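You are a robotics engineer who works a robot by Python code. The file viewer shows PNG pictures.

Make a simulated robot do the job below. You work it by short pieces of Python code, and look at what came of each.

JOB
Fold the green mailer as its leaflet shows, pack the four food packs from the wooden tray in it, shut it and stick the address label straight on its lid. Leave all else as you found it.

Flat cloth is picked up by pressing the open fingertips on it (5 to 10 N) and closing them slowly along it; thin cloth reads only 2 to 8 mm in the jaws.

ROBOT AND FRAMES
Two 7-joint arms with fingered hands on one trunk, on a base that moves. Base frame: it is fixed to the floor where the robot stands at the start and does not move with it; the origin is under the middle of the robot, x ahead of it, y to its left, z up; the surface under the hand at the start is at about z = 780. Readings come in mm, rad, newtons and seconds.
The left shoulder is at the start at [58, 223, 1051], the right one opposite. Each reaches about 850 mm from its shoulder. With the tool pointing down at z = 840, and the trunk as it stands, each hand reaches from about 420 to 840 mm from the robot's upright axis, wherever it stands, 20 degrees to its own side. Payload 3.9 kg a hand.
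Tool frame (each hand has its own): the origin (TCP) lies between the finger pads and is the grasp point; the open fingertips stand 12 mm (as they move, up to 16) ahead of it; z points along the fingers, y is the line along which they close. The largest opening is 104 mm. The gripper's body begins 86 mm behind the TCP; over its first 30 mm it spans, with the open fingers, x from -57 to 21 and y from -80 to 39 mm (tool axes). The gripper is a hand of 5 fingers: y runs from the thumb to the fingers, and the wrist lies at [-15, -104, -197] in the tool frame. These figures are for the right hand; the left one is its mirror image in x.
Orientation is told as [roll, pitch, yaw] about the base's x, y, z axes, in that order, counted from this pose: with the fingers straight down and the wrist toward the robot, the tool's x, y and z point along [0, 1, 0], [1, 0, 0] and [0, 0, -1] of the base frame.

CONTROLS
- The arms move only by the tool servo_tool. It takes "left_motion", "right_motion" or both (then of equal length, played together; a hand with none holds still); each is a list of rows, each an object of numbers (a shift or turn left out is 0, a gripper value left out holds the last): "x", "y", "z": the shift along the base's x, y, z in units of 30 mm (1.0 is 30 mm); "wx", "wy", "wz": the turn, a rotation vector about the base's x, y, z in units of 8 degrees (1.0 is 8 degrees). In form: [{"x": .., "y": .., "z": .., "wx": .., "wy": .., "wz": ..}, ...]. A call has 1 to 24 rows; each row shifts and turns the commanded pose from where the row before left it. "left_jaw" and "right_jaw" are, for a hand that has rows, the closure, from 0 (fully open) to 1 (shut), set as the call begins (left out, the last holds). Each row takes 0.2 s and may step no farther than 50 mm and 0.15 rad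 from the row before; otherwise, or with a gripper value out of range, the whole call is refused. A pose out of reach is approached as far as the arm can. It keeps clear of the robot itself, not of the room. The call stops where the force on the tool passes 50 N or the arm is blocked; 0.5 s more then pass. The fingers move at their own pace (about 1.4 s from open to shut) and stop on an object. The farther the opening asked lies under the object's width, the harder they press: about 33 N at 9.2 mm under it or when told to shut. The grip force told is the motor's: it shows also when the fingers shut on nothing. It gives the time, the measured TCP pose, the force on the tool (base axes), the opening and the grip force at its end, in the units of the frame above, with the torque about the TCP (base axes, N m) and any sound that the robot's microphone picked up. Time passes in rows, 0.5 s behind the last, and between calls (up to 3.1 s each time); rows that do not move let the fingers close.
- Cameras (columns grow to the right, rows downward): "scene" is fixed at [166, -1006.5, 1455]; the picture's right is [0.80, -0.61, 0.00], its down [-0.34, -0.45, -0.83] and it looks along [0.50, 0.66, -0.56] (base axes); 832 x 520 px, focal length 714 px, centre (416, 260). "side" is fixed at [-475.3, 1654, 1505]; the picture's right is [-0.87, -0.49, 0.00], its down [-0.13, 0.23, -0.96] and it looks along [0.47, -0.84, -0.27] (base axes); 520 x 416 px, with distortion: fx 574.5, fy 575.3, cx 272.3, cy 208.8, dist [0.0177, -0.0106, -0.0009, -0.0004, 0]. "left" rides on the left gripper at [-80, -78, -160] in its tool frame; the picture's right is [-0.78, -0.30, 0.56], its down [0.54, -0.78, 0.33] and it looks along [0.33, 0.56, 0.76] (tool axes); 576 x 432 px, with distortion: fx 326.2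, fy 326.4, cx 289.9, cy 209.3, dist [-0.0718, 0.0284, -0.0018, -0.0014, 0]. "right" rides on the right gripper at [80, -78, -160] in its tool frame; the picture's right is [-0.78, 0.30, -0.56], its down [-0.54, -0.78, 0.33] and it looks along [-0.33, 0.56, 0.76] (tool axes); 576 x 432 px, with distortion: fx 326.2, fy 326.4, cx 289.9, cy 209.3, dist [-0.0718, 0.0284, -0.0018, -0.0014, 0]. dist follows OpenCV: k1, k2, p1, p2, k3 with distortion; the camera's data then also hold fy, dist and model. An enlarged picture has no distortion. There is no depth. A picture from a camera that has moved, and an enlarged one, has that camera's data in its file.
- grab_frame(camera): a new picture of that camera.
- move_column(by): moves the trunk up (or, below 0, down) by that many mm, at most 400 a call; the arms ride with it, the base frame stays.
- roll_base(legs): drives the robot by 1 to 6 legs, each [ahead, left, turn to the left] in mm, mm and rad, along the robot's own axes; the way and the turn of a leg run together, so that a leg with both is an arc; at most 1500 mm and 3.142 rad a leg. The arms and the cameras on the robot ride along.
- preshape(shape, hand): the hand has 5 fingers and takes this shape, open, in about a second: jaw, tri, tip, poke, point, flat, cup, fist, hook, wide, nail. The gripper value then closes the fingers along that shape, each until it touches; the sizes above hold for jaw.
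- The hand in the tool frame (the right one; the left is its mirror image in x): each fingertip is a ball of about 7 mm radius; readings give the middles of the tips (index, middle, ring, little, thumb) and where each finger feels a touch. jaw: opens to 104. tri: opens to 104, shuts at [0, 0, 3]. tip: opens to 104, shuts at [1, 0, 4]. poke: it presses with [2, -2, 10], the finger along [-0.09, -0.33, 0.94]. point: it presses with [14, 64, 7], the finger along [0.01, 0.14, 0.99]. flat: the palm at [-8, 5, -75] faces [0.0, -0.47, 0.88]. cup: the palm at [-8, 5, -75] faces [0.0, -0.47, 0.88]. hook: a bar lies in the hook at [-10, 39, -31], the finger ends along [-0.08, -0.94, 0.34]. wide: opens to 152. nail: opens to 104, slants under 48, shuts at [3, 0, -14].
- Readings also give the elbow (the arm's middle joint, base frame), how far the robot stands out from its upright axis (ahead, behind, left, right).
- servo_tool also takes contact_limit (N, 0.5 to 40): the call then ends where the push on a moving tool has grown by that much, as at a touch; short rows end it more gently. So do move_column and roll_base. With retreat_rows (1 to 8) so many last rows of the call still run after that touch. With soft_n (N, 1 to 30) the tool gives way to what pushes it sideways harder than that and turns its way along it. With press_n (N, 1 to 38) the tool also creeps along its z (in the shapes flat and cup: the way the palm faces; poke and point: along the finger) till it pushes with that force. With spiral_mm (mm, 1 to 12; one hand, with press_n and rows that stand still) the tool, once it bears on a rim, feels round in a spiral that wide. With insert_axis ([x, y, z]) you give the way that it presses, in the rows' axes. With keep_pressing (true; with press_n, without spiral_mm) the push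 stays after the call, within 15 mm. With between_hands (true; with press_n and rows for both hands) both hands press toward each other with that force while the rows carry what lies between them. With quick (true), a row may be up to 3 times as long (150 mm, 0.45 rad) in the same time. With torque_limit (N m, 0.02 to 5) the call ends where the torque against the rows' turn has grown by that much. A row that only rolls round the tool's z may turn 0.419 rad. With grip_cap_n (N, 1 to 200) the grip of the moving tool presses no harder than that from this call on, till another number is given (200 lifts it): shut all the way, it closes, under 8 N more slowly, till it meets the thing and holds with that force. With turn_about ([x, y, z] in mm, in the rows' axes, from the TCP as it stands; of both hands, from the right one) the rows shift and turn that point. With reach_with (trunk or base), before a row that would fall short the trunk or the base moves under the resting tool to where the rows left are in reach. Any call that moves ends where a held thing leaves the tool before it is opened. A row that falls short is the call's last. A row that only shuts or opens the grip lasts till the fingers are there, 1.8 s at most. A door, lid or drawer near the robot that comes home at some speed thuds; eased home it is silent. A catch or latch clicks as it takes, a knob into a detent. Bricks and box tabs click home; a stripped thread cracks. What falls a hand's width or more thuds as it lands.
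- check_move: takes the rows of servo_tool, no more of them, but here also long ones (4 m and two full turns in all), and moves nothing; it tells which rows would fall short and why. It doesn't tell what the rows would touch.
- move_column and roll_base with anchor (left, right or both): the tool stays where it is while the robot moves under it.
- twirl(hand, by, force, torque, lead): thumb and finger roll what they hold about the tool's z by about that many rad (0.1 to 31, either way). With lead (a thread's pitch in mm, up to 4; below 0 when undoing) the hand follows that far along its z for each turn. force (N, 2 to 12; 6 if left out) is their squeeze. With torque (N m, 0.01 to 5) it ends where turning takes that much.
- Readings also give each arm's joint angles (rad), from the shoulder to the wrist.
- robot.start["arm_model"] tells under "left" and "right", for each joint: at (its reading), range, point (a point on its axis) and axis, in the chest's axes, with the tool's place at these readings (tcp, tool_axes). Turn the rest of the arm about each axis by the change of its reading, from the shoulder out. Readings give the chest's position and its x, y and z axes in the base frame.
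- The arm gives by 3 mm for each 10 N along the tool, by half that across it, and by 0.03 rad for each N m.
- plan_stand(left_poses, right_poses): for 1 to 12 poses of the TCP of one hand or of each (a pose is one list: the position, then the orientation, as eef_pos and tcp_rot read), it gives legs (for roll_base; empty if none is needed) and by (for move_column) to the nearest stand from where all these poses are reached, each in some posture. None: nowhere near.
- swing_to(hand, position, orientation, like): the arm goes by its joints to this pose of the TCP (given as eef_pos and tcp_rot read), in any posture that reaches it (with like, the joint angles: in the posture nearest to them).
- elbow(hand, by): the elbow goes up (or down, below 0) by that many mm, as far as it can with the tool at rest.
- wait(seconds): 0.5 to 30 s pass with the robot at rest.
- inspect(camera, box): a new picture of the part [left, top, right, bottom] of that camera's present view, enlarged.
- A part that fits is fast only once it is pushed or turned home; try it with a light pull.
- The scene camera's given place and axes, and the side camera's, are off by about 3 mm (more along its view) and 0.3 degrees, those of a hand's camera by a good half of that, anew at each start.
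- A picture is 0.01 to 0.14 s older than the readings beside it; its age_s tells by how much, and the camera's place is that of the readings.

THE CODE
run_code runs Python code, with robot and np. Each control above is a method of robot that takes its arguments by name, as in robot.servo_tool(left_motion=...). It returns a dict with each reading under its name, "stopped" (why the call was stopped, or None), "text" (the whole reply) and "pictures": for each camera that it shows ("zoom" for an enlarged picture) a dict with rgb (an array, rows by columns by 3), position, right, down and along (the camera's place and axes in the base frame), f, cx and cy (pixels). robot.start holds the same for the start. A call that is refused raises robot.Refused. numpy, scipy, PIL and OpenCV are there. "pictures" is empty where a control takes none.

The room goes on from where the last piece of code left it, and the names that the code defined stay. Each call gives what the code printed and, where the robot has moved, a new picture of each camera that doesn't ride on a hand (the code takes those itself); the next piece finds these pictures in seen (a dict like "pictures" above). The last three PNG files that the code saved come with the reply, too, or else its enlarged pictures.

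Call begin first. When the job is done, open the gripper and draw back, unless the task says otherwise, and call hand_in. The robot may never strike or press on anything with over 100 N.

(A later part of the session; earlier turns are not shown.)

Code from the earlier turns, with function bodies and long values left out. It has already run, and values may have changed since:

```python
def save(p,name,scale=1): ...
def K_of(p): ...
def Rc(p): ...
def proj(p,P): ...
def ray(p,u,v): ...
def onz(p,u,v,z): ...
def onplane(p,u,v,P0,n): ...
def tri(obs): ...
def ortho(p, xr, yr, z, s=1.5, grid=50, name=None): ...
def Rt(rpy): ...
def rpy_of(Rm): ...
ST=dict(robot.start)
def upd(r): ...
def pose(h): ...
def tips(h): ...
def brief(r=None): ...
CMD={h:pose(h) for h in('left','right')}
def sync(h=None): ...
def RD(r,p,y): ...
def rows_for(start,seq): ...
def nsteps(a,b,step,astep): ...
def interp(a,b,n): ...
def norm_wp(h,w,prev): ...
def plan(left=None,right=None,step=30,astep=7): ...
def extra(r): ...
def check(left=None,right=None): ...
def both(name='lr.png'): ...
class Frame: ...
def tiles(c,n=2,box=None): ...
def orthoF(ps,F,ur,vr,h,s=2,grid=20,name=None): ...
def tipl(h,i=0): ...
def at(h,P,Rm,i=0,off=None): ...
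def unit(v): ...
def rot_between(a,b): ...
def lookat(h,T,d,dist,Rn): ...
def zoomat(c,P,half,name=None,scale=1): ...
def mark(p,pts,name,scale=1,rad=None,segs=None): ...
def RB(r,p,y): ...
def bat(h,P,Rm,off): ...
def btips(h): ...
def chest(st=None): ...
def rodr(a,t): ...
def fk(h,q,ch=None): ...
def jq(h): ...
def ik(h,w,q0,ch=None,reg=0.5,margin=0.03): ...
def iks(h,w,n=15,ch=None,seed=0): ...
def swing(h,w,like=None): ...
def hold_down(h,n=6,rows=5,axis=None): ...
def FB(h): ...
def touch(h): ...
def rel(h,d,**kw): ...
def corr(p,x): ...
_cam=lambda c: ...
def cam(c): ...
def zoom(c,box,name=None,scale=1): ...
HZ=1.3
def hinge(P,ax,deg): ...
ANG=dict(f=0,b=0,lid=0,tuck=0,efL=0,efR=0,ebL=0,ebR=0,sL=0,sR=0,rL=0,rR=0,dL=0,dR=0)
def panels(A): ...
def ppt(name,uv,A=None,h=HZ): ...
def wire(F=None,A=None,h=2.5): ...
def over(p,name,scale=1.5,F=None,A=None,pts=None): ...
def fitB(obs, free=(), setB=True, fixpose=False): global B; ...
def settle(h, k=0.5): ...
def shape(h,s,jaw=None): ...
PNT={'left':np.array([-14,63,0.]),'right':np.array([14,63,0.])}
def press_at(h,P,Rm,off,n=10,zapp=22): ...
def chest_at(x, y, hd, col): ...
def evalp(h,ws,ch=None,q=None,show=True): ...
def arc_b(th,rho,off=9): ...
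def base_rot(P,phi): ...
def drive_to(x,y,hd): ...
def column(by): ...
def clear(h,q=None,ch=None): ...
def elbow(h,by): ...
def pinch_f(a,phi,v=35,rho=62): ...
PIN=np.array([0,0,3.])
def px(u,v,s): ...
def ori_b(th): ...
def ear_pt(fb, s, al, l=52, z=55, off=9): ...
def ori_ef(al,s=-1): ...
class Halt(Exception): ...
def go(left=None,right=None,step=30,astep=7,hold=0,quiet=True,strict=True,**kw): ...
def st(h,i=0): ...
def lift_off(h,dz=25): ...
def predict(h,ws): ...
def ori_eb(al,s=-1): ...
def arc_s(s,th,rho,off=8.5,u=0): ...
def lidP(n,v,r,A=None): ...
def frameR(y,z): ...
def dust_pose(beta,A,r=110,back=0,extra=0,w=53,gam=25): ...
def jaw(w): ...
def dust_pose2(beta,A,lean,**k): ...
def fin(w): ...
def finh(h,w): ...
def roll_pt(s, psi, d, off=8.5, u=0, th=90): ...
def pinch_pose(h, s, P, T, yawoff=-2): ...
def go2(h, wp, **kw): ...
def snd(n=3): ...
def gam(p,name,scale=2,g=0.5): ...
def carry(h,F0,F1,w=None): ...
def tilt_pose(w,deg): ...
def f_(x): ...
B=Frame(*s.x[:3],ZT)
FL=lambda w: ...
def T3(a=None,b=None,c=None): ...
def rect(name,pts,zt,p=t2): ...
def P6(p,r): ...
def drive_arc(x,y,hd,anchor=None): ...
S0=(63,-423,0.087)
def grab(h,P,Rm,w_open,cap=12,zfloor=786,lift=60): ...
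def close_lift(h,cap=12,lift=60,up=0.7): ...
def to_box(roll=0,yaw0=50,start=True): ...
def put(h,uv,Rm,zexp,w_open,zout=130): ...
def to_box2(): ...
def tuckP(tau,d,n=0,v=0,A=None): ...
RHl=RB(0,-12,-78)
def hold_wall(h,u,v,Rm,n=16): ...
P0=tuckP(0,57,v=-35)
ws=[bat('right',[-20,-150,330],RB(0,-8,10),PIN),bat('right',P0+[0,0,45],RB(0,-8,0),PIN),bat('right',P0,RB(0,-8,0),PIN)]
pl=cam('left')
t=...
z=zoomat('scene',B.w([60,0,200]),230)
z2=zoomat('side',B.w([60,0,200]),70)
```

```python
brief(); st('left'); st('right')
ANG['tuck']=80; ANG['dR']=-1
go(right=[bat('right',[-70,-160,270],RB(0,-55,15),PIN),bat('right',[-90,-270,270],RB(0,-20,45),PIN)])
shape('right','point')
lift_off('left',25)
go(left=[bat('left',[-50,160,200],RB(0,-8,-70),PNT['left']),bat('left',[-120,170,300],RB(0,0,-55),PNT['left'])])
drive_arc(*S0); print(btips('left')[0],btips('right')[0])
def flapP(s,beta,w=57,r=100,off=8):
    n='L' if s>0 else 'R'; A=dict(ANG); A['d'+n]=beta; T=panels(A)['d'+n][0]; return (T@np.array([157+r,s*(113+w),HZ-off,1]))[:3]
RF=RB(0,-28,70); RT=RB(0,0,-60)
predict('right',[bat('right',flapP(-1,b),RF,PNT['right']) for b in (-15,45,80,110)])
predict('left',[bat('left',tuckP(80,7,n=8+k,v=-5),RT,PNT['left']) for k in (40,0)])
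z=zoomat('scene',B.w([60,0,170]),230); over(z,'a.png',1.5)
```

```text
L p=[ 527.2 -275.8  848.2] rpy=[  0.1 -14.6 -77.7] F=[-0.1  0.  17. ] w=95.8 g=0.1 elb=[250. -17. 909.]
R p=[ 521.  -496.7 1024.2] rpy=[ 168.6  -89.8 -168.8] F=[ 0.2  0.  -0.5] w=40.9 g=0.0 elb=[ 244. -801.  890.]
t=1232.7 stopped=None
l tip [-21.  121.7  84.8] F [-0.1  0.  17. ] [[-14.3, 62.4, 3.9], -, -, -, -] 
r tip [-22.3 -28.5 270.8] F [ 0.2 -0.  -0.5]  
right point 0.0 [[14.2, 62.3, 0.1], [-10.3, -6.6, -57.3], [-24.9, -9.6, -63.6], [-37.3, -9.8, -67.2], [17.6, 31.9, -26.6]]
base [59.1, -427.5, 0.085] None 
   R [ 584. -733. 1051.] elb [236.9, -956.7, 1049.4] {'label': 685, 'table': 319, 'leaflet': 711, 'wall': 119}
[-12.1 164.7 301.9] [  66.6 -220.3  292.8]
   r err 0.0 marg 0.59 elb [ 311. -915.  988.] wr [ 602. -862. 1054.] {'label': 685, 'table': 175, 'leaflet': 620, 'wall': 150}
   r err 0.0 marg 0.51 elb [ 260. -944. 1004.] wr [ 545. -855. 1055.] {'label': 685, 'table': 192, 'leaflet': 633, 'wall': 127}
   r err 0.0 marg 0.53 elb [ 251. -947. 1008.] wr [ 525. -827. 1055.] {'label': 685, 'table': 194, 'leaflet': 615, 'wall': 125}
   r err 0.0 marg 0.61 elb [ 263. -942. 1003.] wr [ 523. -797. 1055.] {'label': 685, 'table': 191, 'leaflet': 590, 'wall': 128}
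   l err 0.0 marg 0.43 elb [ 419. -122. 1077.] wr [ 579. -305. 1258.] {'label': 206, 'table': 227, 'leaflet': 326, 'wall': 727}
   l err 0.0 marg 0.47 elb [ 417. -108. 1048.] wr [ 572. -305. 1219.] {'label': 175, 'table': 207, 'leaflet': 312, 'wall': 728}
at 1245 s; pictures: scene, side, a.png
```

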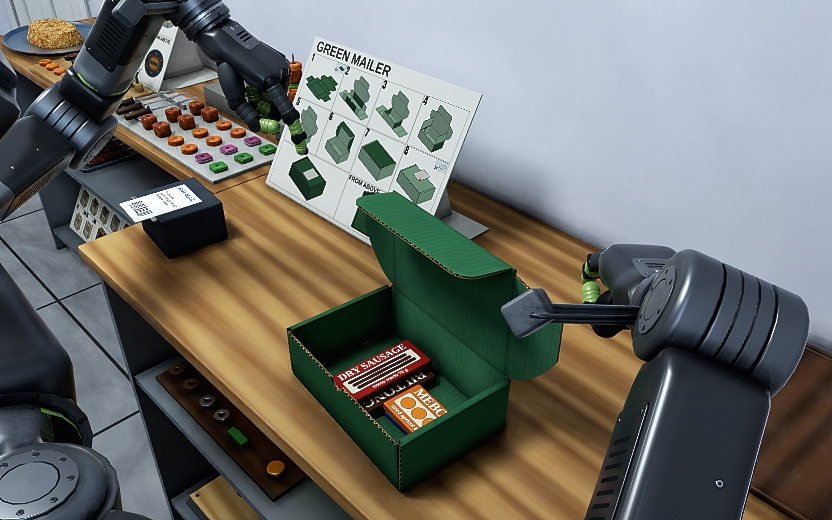

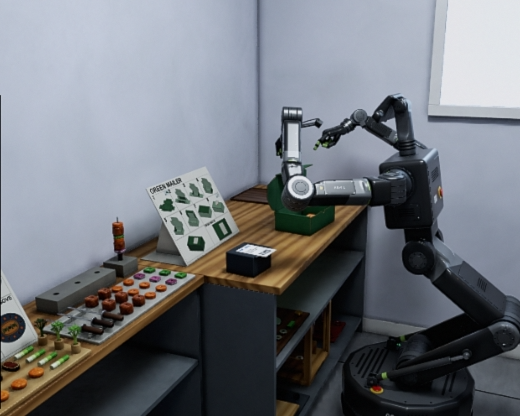

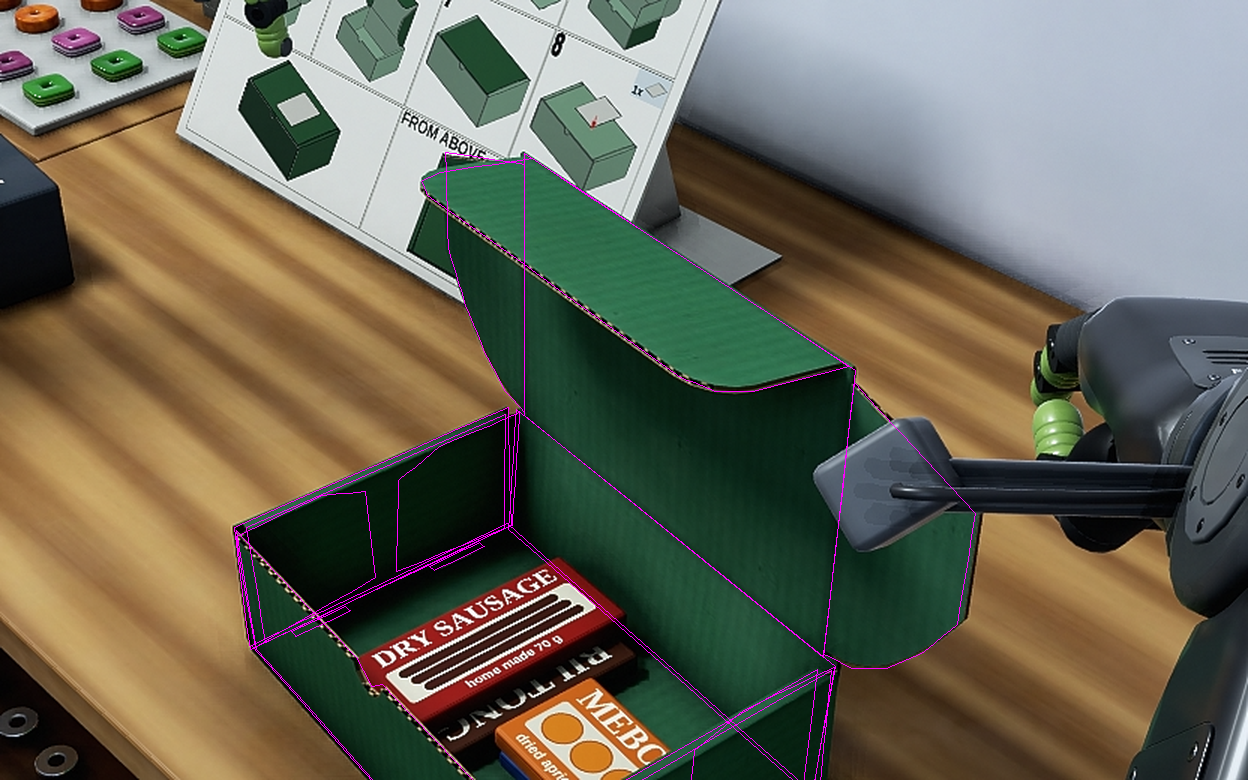

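```python
def hold_top(h,v,Rm,n=13):
    P=tuckP(ANG['tuck'],6,n=7,v=v)
    go(**{h:bat(h,P+[0,0,45],Rm,PNT[h])}); settle(h,0.6)
    go(**{h:bat(h,P+[0,0,14],Rm,PNT[h])},step=8); settle(h,0.6)
    r=go2(h,bat(h,P+[0,0,-8],Rm,PNT[h]),step=2,contact_limit=2.5); print('aim',P.round(1),end=' '); st(h)
    hold_down(h,n,rows=10,axis=[0,0,-1])
hold_top('left',-5,RT)
P=flapP(-1,-14)
go(right=[bat('right',P+[5,-50,70],RF,PNT['right']),bat('right',P,RF,PNT['right'])],step=20); st('right'); st('left')
z=zoomat('scene',B.w([60,-40,190]),170); over(z,'a.png',1.5)
z2=zoomat('side',B.w([80,0,220]),45); save(z2,'b.png',2)
```

```text
STOP stopped in row 10 (left hand): the force on the tool changed by as much as was asked; the 
aim [ 83.9  -5.  241. ] l tip [ 83.   -6.  240.6] F [0.4 0.7 0.9] [[-14.1, 61.9, 4.6], -, -, -, -] stopped in row 10 (left hand): the force on the tool changed
hold left [ 83.8  -5.  240.7] [-0.13, 2.87, 10.12] left_mean force: [-0.13, 2.87, 10.12] | left_still pressing with: 13 | left_touch: [[-16.3, 65.4, 5.7], -, -, -, -] | right_mean force: [-0.15, -0.05, -0.02]
r tip [ 108.2 -167.4  180.5] F [-0.9  0.6  0.4]  
l tip [ 83.7  -6.3 240.8] F [-0.4  2.3 12.7] [[-16.4, 65.9, 5.0], -, -, -, -]
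at 1256 s; pictures: scene, side, a.png, b.png
```

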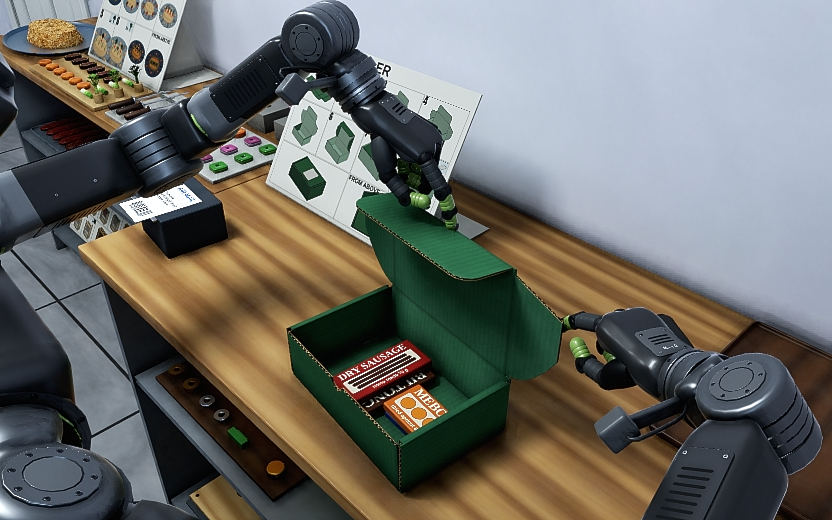

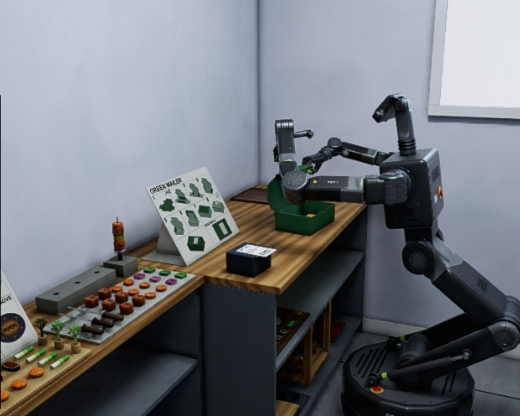

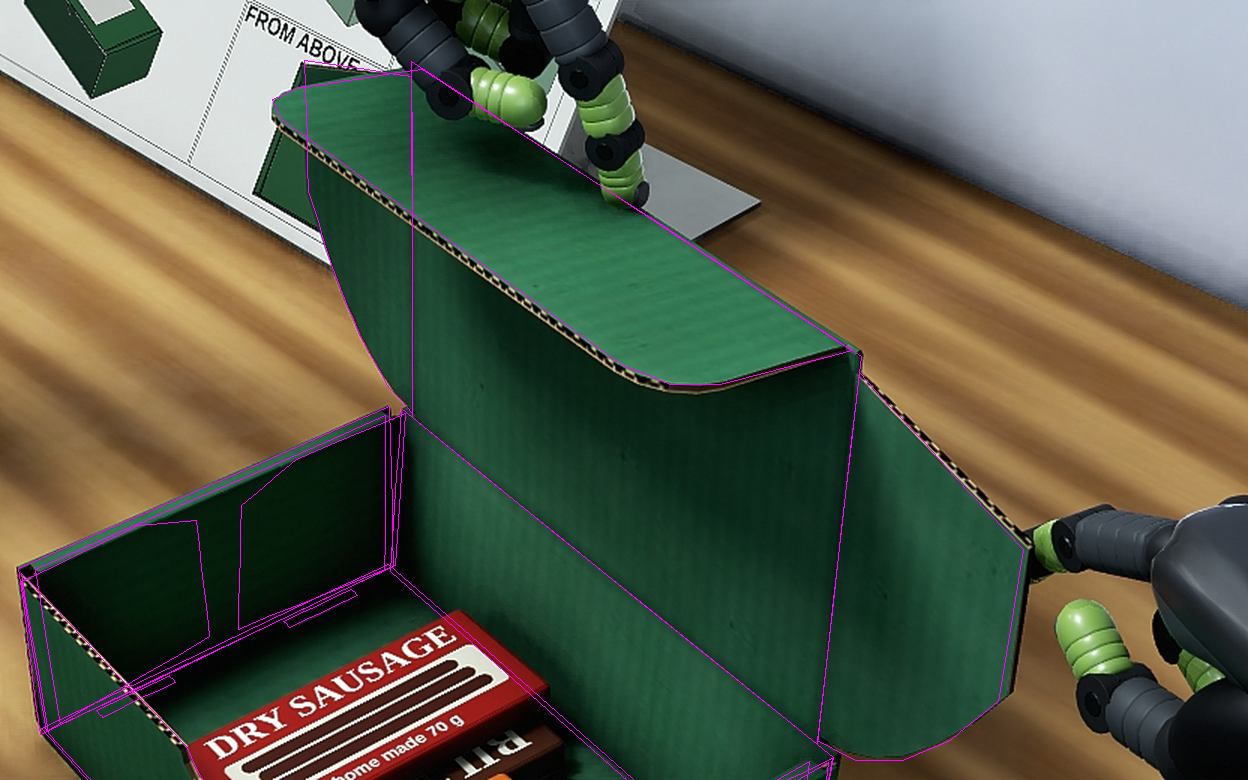

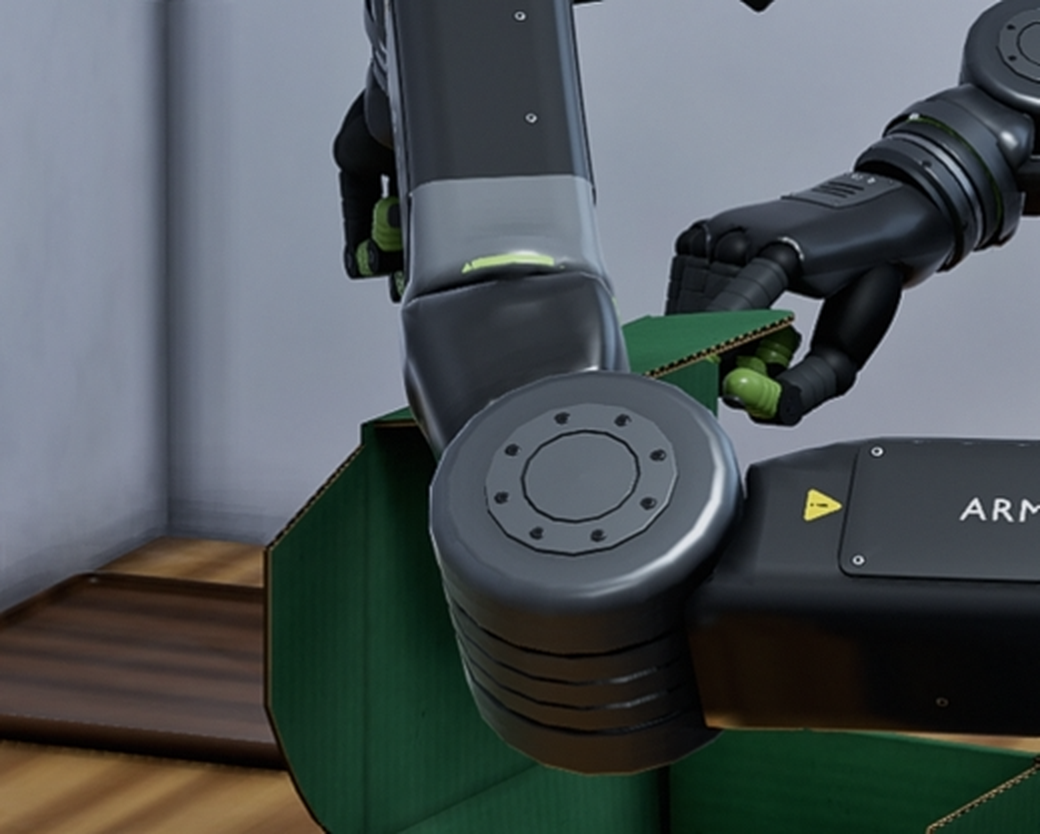

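```python
for b in (5,20,35,52):
    r=go2('right',bat('right',flapP(-1,b,w=55),RF,PNT['right']),step=6,contact_limit=7); print(b,end=' '); st('right'); st('left')
    if r['stopped']: break
ANG['dR']=b
z=zoomat('scene',B.w([60,-40,170]),190); over(z,'a.png',1.5); pr=cam('right'); over(pr,'b.png',2)
```

```text
5 r tip [  88.8 -168.2  180. ] F [0.7 0.3 0. ] [[21.4, 58.1, -20.9], -, -, -, -] 
l tip [ 83.4  -6.7 240.5] F [ 0.   1.2 12.2] [[-18.1, 66.3, 4.8], -, -, -, -] 
20 r tip [  75.5 -168.9  181.6] F [ 0.4 -0.4 -0.8] [[19.6, 60.0, -18.2], -, -, -, -] 
l tip [ 84.   -6.2 242.1] F [ 0.2  1.8 14.2] [[-17.0, 65.5, 5.2], -, -, -, -] 
35 r tip [  63.3 -163.4  181.9] F [ 0.7 -0.6  0.6] [[18.1, 65.7, 3.4], -, -, -, -] 
l tip [ 82.5  -6.2 240.6] F [-1.3  3.  13.5] [[-16.9, 64.7, 4.9], -, -, -, -] 
52 r tip [  49.5 -154.5  182.2] F [ 1.6 -1.6 -0.3] [[17.8, 66.8, 6.6], -, -, -, -] 
l tip [ 82.5  -6.4 241. ] F [-1.3  1.9 13.5] [[-17.9, 66.0, 4.2], -, -, -, -]
at 1261 s; pictures: scene, side, a.png, b.png
```

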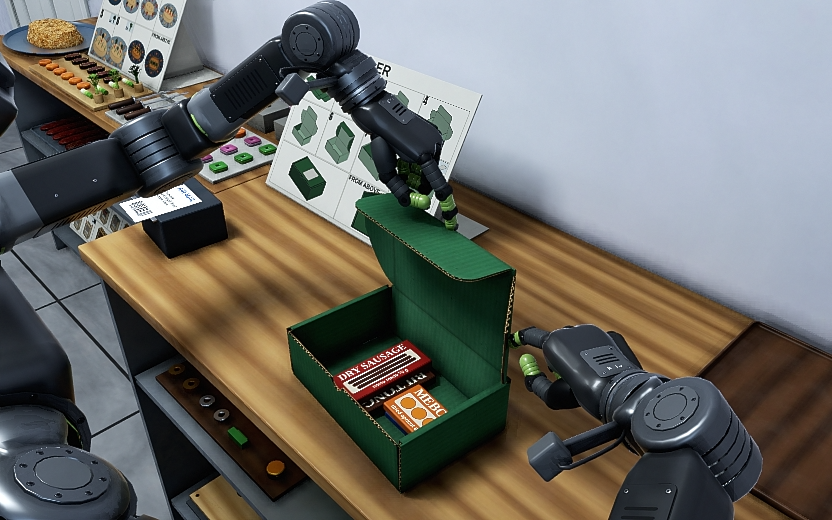

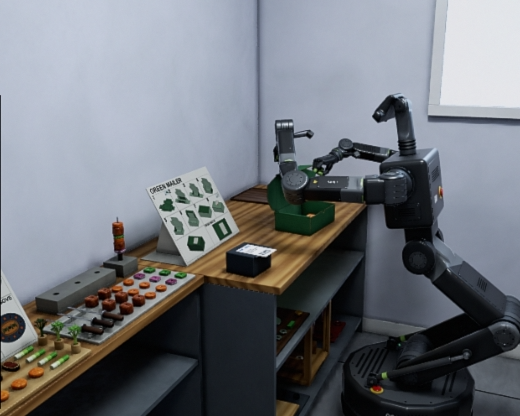

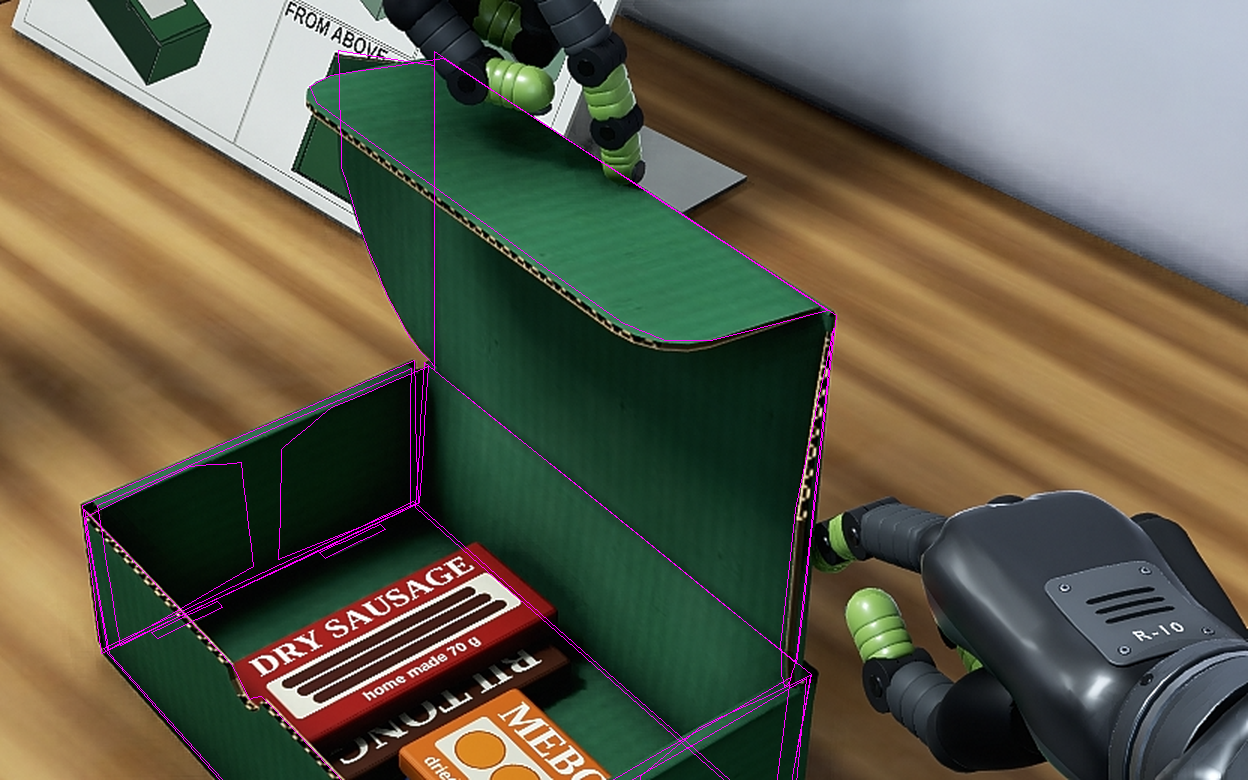

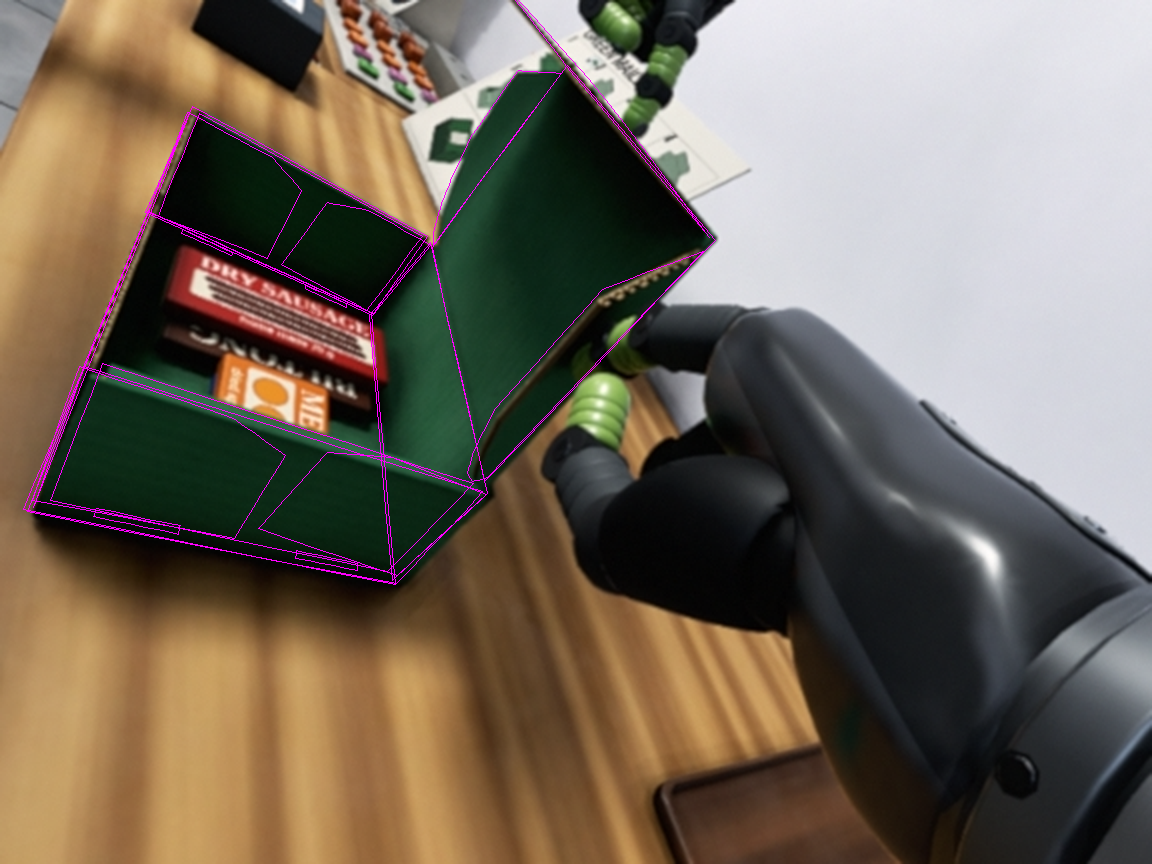

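```python
def fold_rest(h,s,Rm,seq,hold=15):
    for b in seq:
        r=go2(h,bat(h,flapP(s,b,w=55),Rm,PNT[h]),step=6,contact_limit=7); print(b,end=' '); st(h)
        if r['stopped']: raise Halt('flap')
    ANG['dL' if s>0 else 'dR']=b
    z=zoomat('scene',B.w([60,s*40,170]),190); over(z,'a.png',1.5)
    upd(robot.wait(seconds=hold))
    go2(h,[bat(h,flapP(s,k,w=55),Rm,PNT[h]) for k in (95,80,62)],step=6,hold=2); st(h)
fold_rest('right',-1,RF,(68,82,95,108)); st('left')
ANG['dR']=87
z=zoomat('scene',B.w([60,-40,170]),190); over(z,'b.png',1.5); pr=cam('right'); over(pr,'c.png',2)
```

```text
68 r tip [  38.6 -139.9  182.6] F [ 1.5 -1.6 -1.2] [[18.9, 68.3, 4.7], -, -, -, -] 
82 r tip [  32.6 -127.5  181.7] F [-0.  -1.8 -0.1] [[19.6, 67.7, 4.9], -, -, -, -] 
95 r tip [  30.6 -116.4  183.5] F [ 0.2 -2.   0.4] [[18.2, 68.7, 5.0], -, -, -, -] 
108 r tip [  31.6 -104.4  183.6] F [-1.2 -2.  -0.2] [[10.6, 68.6, 6.0], -, -, -, -] 
r tip [  42.4 -147.1  181.7] F [-0.   0.4 -0.1]  
l tip [ 83.7  -7.5 242.2] F [-0.   0.4 12.4] [[-16.9, 65.9, 5.4], -, -, -, -]
at 1283 s; pictures: scene, side, a.png, b.png, c.png
```

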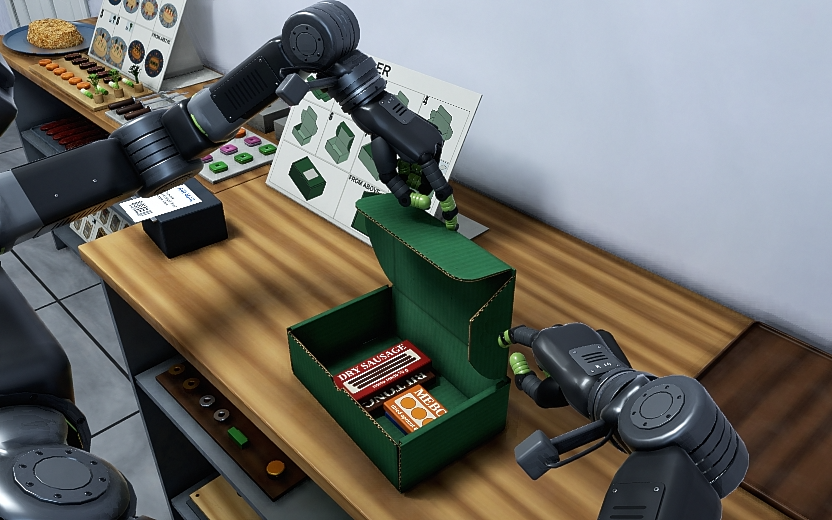

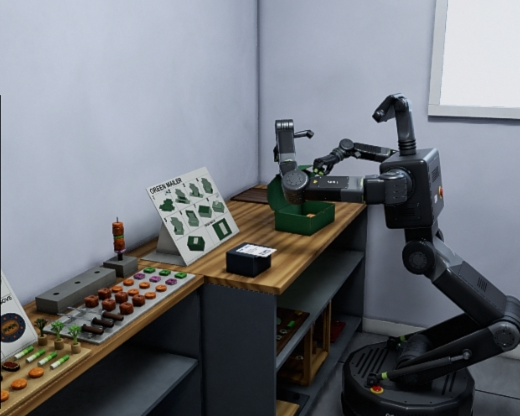

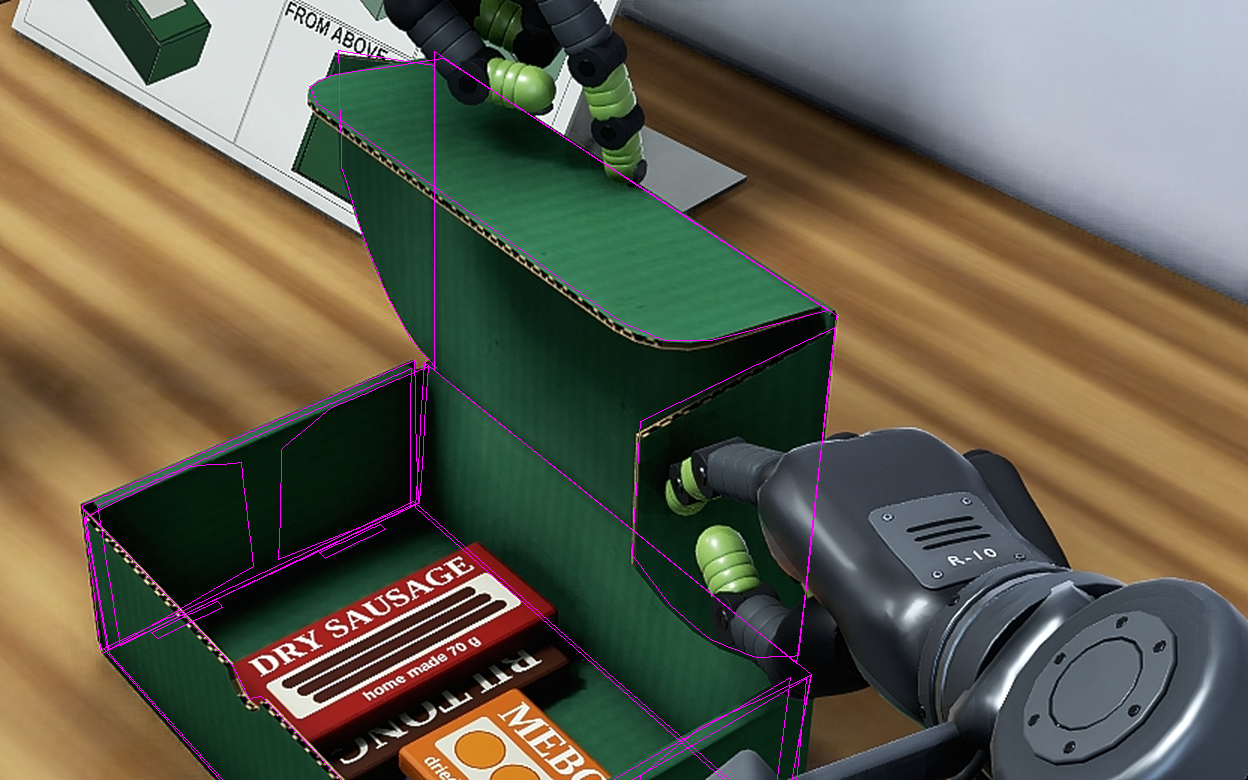

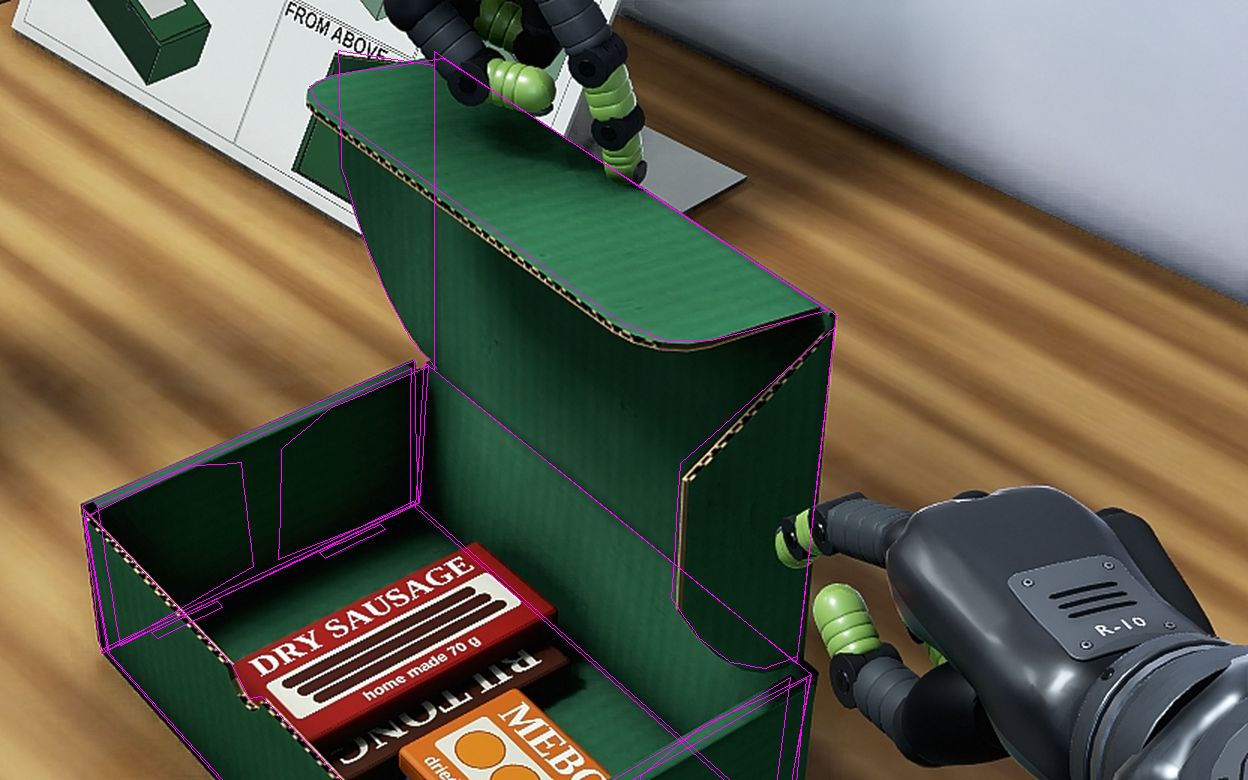

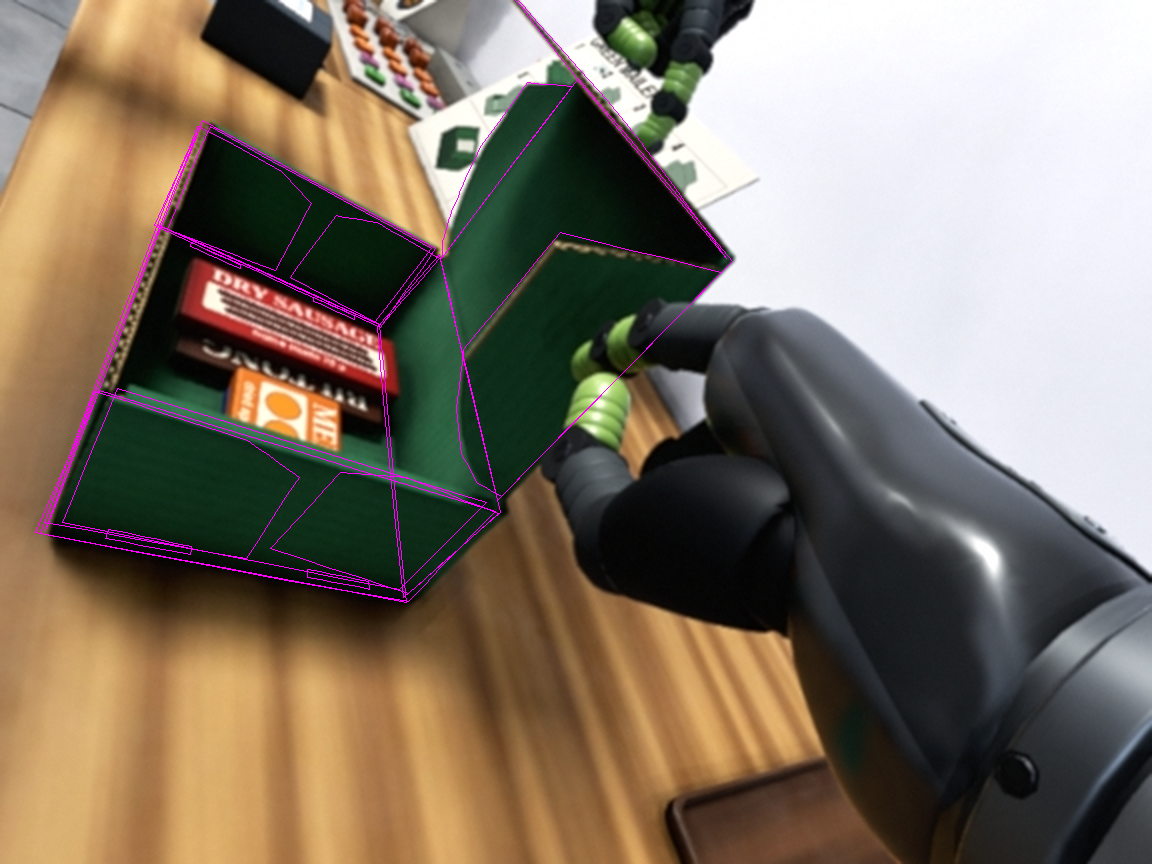

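```python
fold_rest('right',-1,RF,(85,100,113),hold=10)
go(right=bat('right',[20,-220,290],RB(0,-10,65),PNT['right']))
lift_off('left',30)
go(left=bat('left',[70,200,290],RB(0,-15,-65),PNT['left']))
ANG['tuck']=83
hold_top('right',5,RB(0,0,60))
RFl=RB(0,-28,-70); P=flapP(1,-14)
ws=[bat('left',P+[5,50,70],RFl,PNT['left']),bat('left',P,RFl,PNT['left'])]
predict('left',ws+[bat('left',flapP(1,b),RFl,PNT['left']) for b in (45,110)])
go(left=ws,step=20); st('left'); st('right'); print(clear('left'))
z=zoomat('scene',B.w([60,40,170]),190); over(z,'b.png',1.5); pl=cam('left'); over(pl,'c.png',2)
```

```text
85 r tip [  31.5 -127.5  180. ] F [0.  0.4 0.2] [[19.9, 66.5, 5.5], -, -, -, -] 
100 r tip [  32.6 -113.7  181.8] F [ 0.7 -0.9 -0.3] [[17.7, 67.6, 5.2], -, -, -, -] 
113 r tip [ 32.9 -99.5 181.1] F [ 0.4 -1.7  0.6] [[9.5, 67.9, 5.9], -, -, -, -] 
r tip [  42.  -146.4  180.1] F [ 0.1 -0.2 -0.1]  
STOP stopped in row 9 (right hand): the force on the tool changed by as much as was asked; the 
aim [ 83.5   5.  240.7] r tip [ 84.2   5.2 241.7] F [0.3 0.2 1.7] [[14.6, 62.6, 5.8], -, -, -, -] stopped in row 9 (right hand): the force on the tool changed
hold right [ 85.2   4.  239.7] [0.12, -2.13, 10.05] left_mean force: [0.15, -0.08, 0.04] | right_mean force: [0.12, -2.13, 10.05] | right_still pressing with: 13 | right_touch: [[15.9, 65.9, 5.0], -, -, -, -]
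   l err 0.0 marg 0.51 elb [350.   1. 961.] wr [ 606.   -8. 1124.] {'label': 54, 'table': 120, 'leaflet': 199, 'wall': 894}
   l err 0.0 marg 0.66 elb [337.  -9. 913.] wr [ 601.  -58. 1054.] {'label': 28, 'table': 72, 'leaflet': 175, 'wall': 894}
   l err 0.0 marg 0.71 elb [301.  17. 895.] wr [ 545.  -65. 1055.] {'label': 26, 'table': 54, 'leaflet': 224, 'wall': 894}
   l err 0.0 marg 0.73 elb [307.   4. 885.] wr [ 523. -123. 1055.] {'label': 28, 'table': 43, 'leaflet': 249, 'wall': 894}
l tip [108.8 165.4 178.9] F [-0.8  0.4  0.2]  
r tip [ 86.    5.1 240.9] F [-0.5 -1.2 13.2] [[15.9, 65.3, 5.3], -, -, -, -] 
{'label': 27, 'table': 69, 'leaflet': 175, 'wall': 894}
at 1316 s; pictures: scene, side, a.png, b.png, c.png
```

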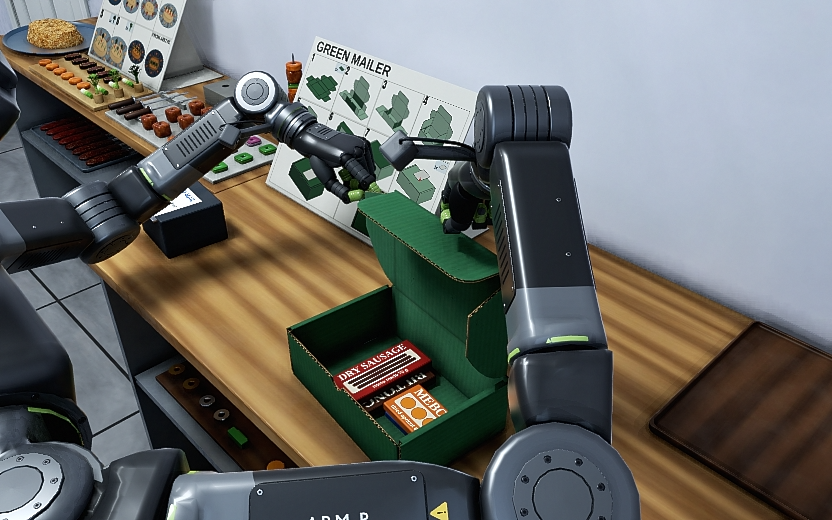

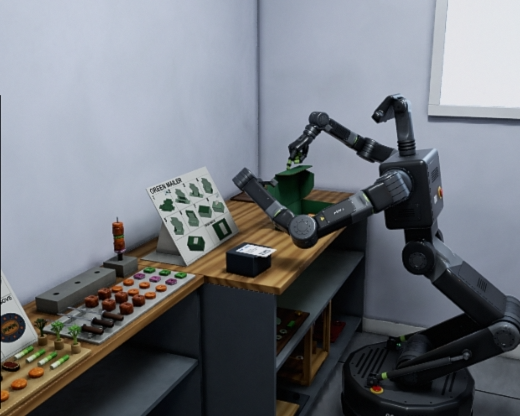

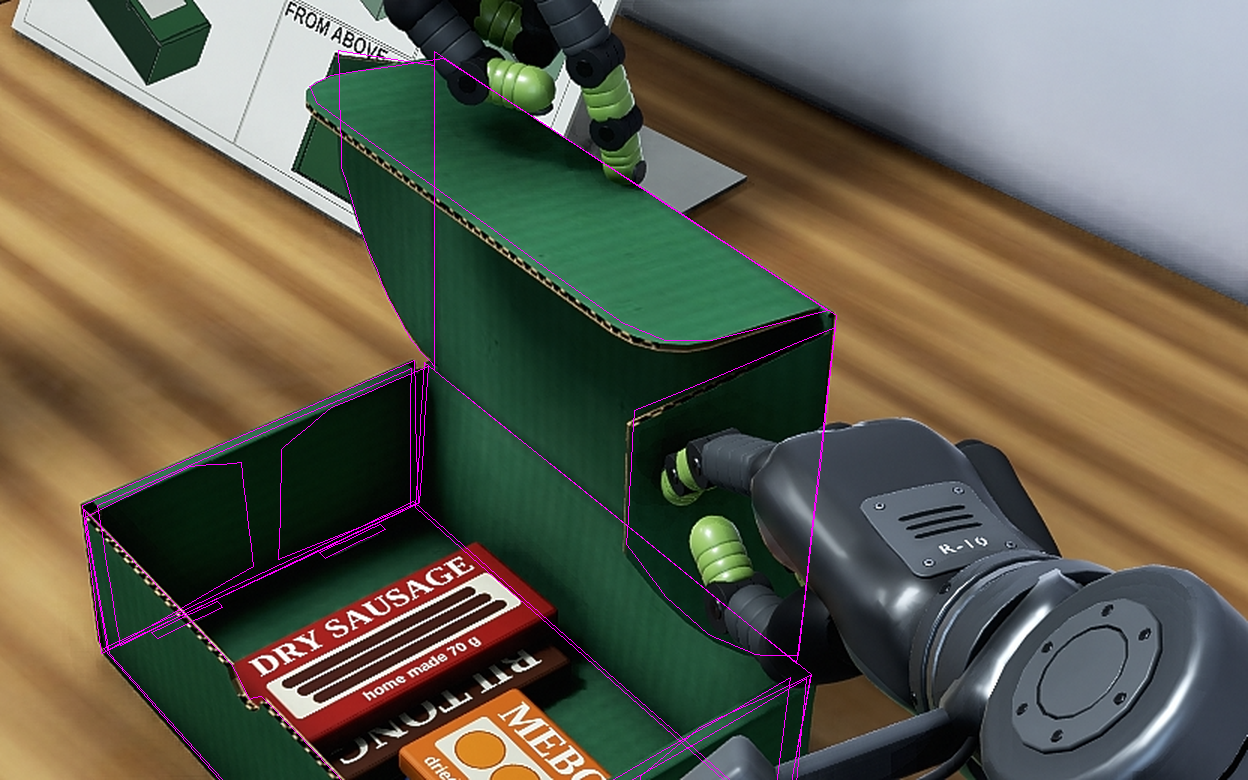

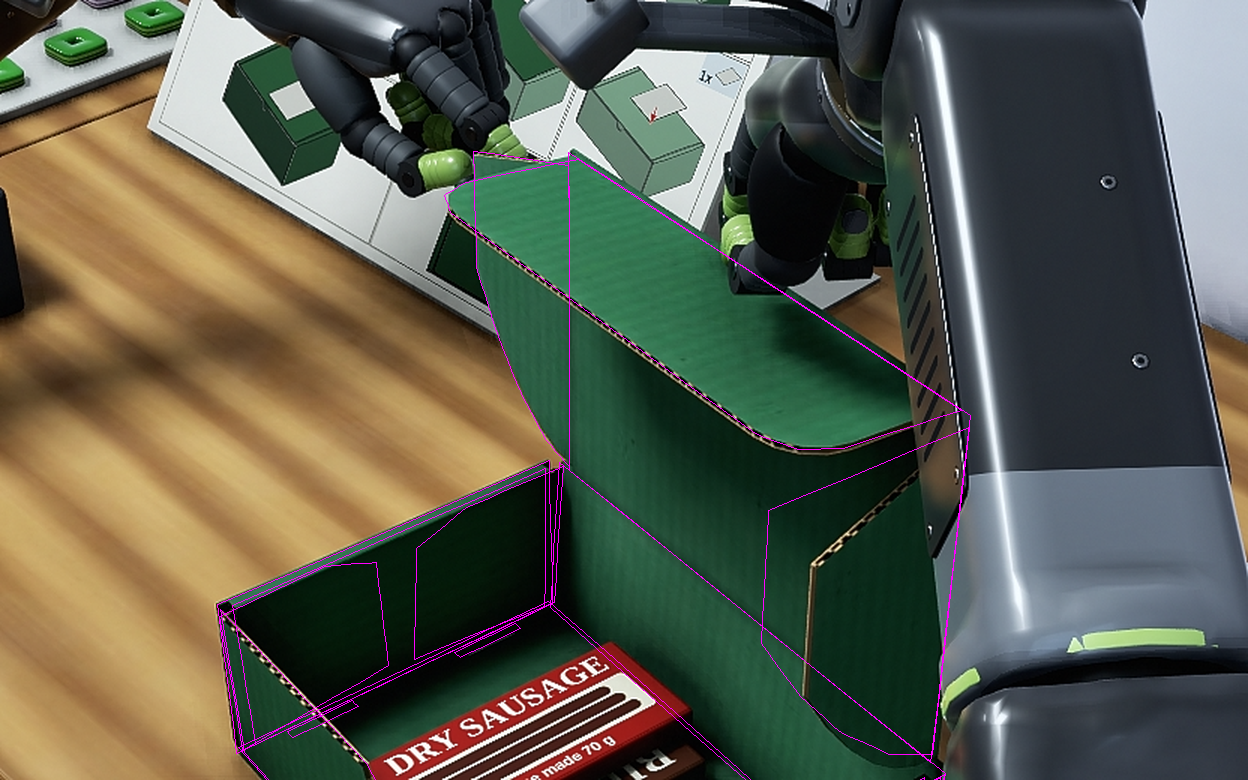

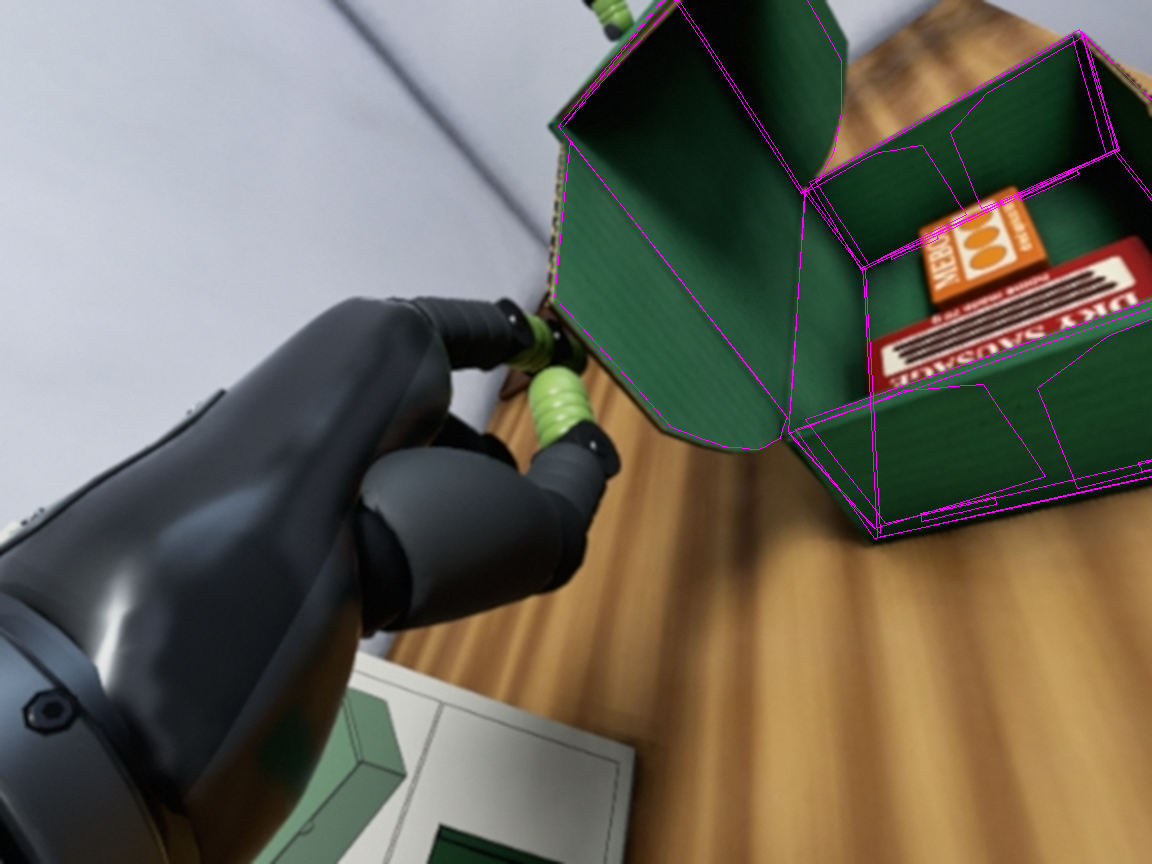

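```python
ANG['dR']=89
elbow('left',130); st('right')
fold_rest('left',1,RFl,(5,20,35,52,68,82,96,110),hold=15); st('right'); print(clear('left'))
ANG['dL']=88
z=zoomat('scene',B.w([60,40,170]),190); over(z,'b.png',1.5); pl=cam('left'); over(pl,'c.png',2)
```

```text
left elbow [318.7, 50.1, 1043.1] {'label': 124, 'table': 200, 'leaflet': 176, 'wall': 895} right_still pressing with: 13
right_touch: [[16.4, 65.9, 5.5], -, -, -, -]
r tip [ 83.5   5.6 241.7] F [-1.2 -0.5 14.1] [[16.4, 65.9, 5.5], -, -, -, -] 
5 l tip [ 93.2 169.9 178.9] F [ 1.   0.6 -0.4] [[-19.5, 58.1, -23.4], -, -, -, -] 
20 l tip [ 79.  168.2 178.3] F [ 1.8  0.2 -0.1] [[-19.4, 59.3, -19.8], -, -, -, -] 
35 l tip [ 64.7 164.9 179.3] F [3.  1.2 0.4] [[-18.0, 67.2, 3.8], -, -, -, -] 
52 l tip [ 50.8 156.5 180.3] F [2.5 1.  0.3] [[-18.1, 67.8, 6.6], -, -, -, -] 
68 l tip [ 40.4 143.8 180.4] F [1.3 2.1 0.2] [[-19.3, 66.7, 5.0], -, -, -, -] 
82 l tip [ 35.4 129.2 180.7] F [ 2.2  2.9 -0.3] [[-18.7, 68.6, 4.9], -, -, -, -] 
96 l tip [ 32.6 118.2 181.1] F [-0.7  0.8  0.1] [[-19.1, 66.3, 5.4], -, -, -, -] 
110 l tip [ 35.4 102.3 180.1] F [-0.6  2.2 -0.4] [[-9.7, 69.2, 5.3], -, -, -, -] 
l tip [ 42.2 145.4 180.7] F [-0.1 -0.1 -0.2]  
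r tip [ 83.1   6.8 241.6] F [ 0.4  0.2 12.6] [[18.2, 65.8, 5.1], -, -, -, -] 
{'label': 125, 'table': 200, 'leaflet': 236, 'wall': 896}
at 1345 s; pictures: scene, side, a.png, b.png, c.png
```

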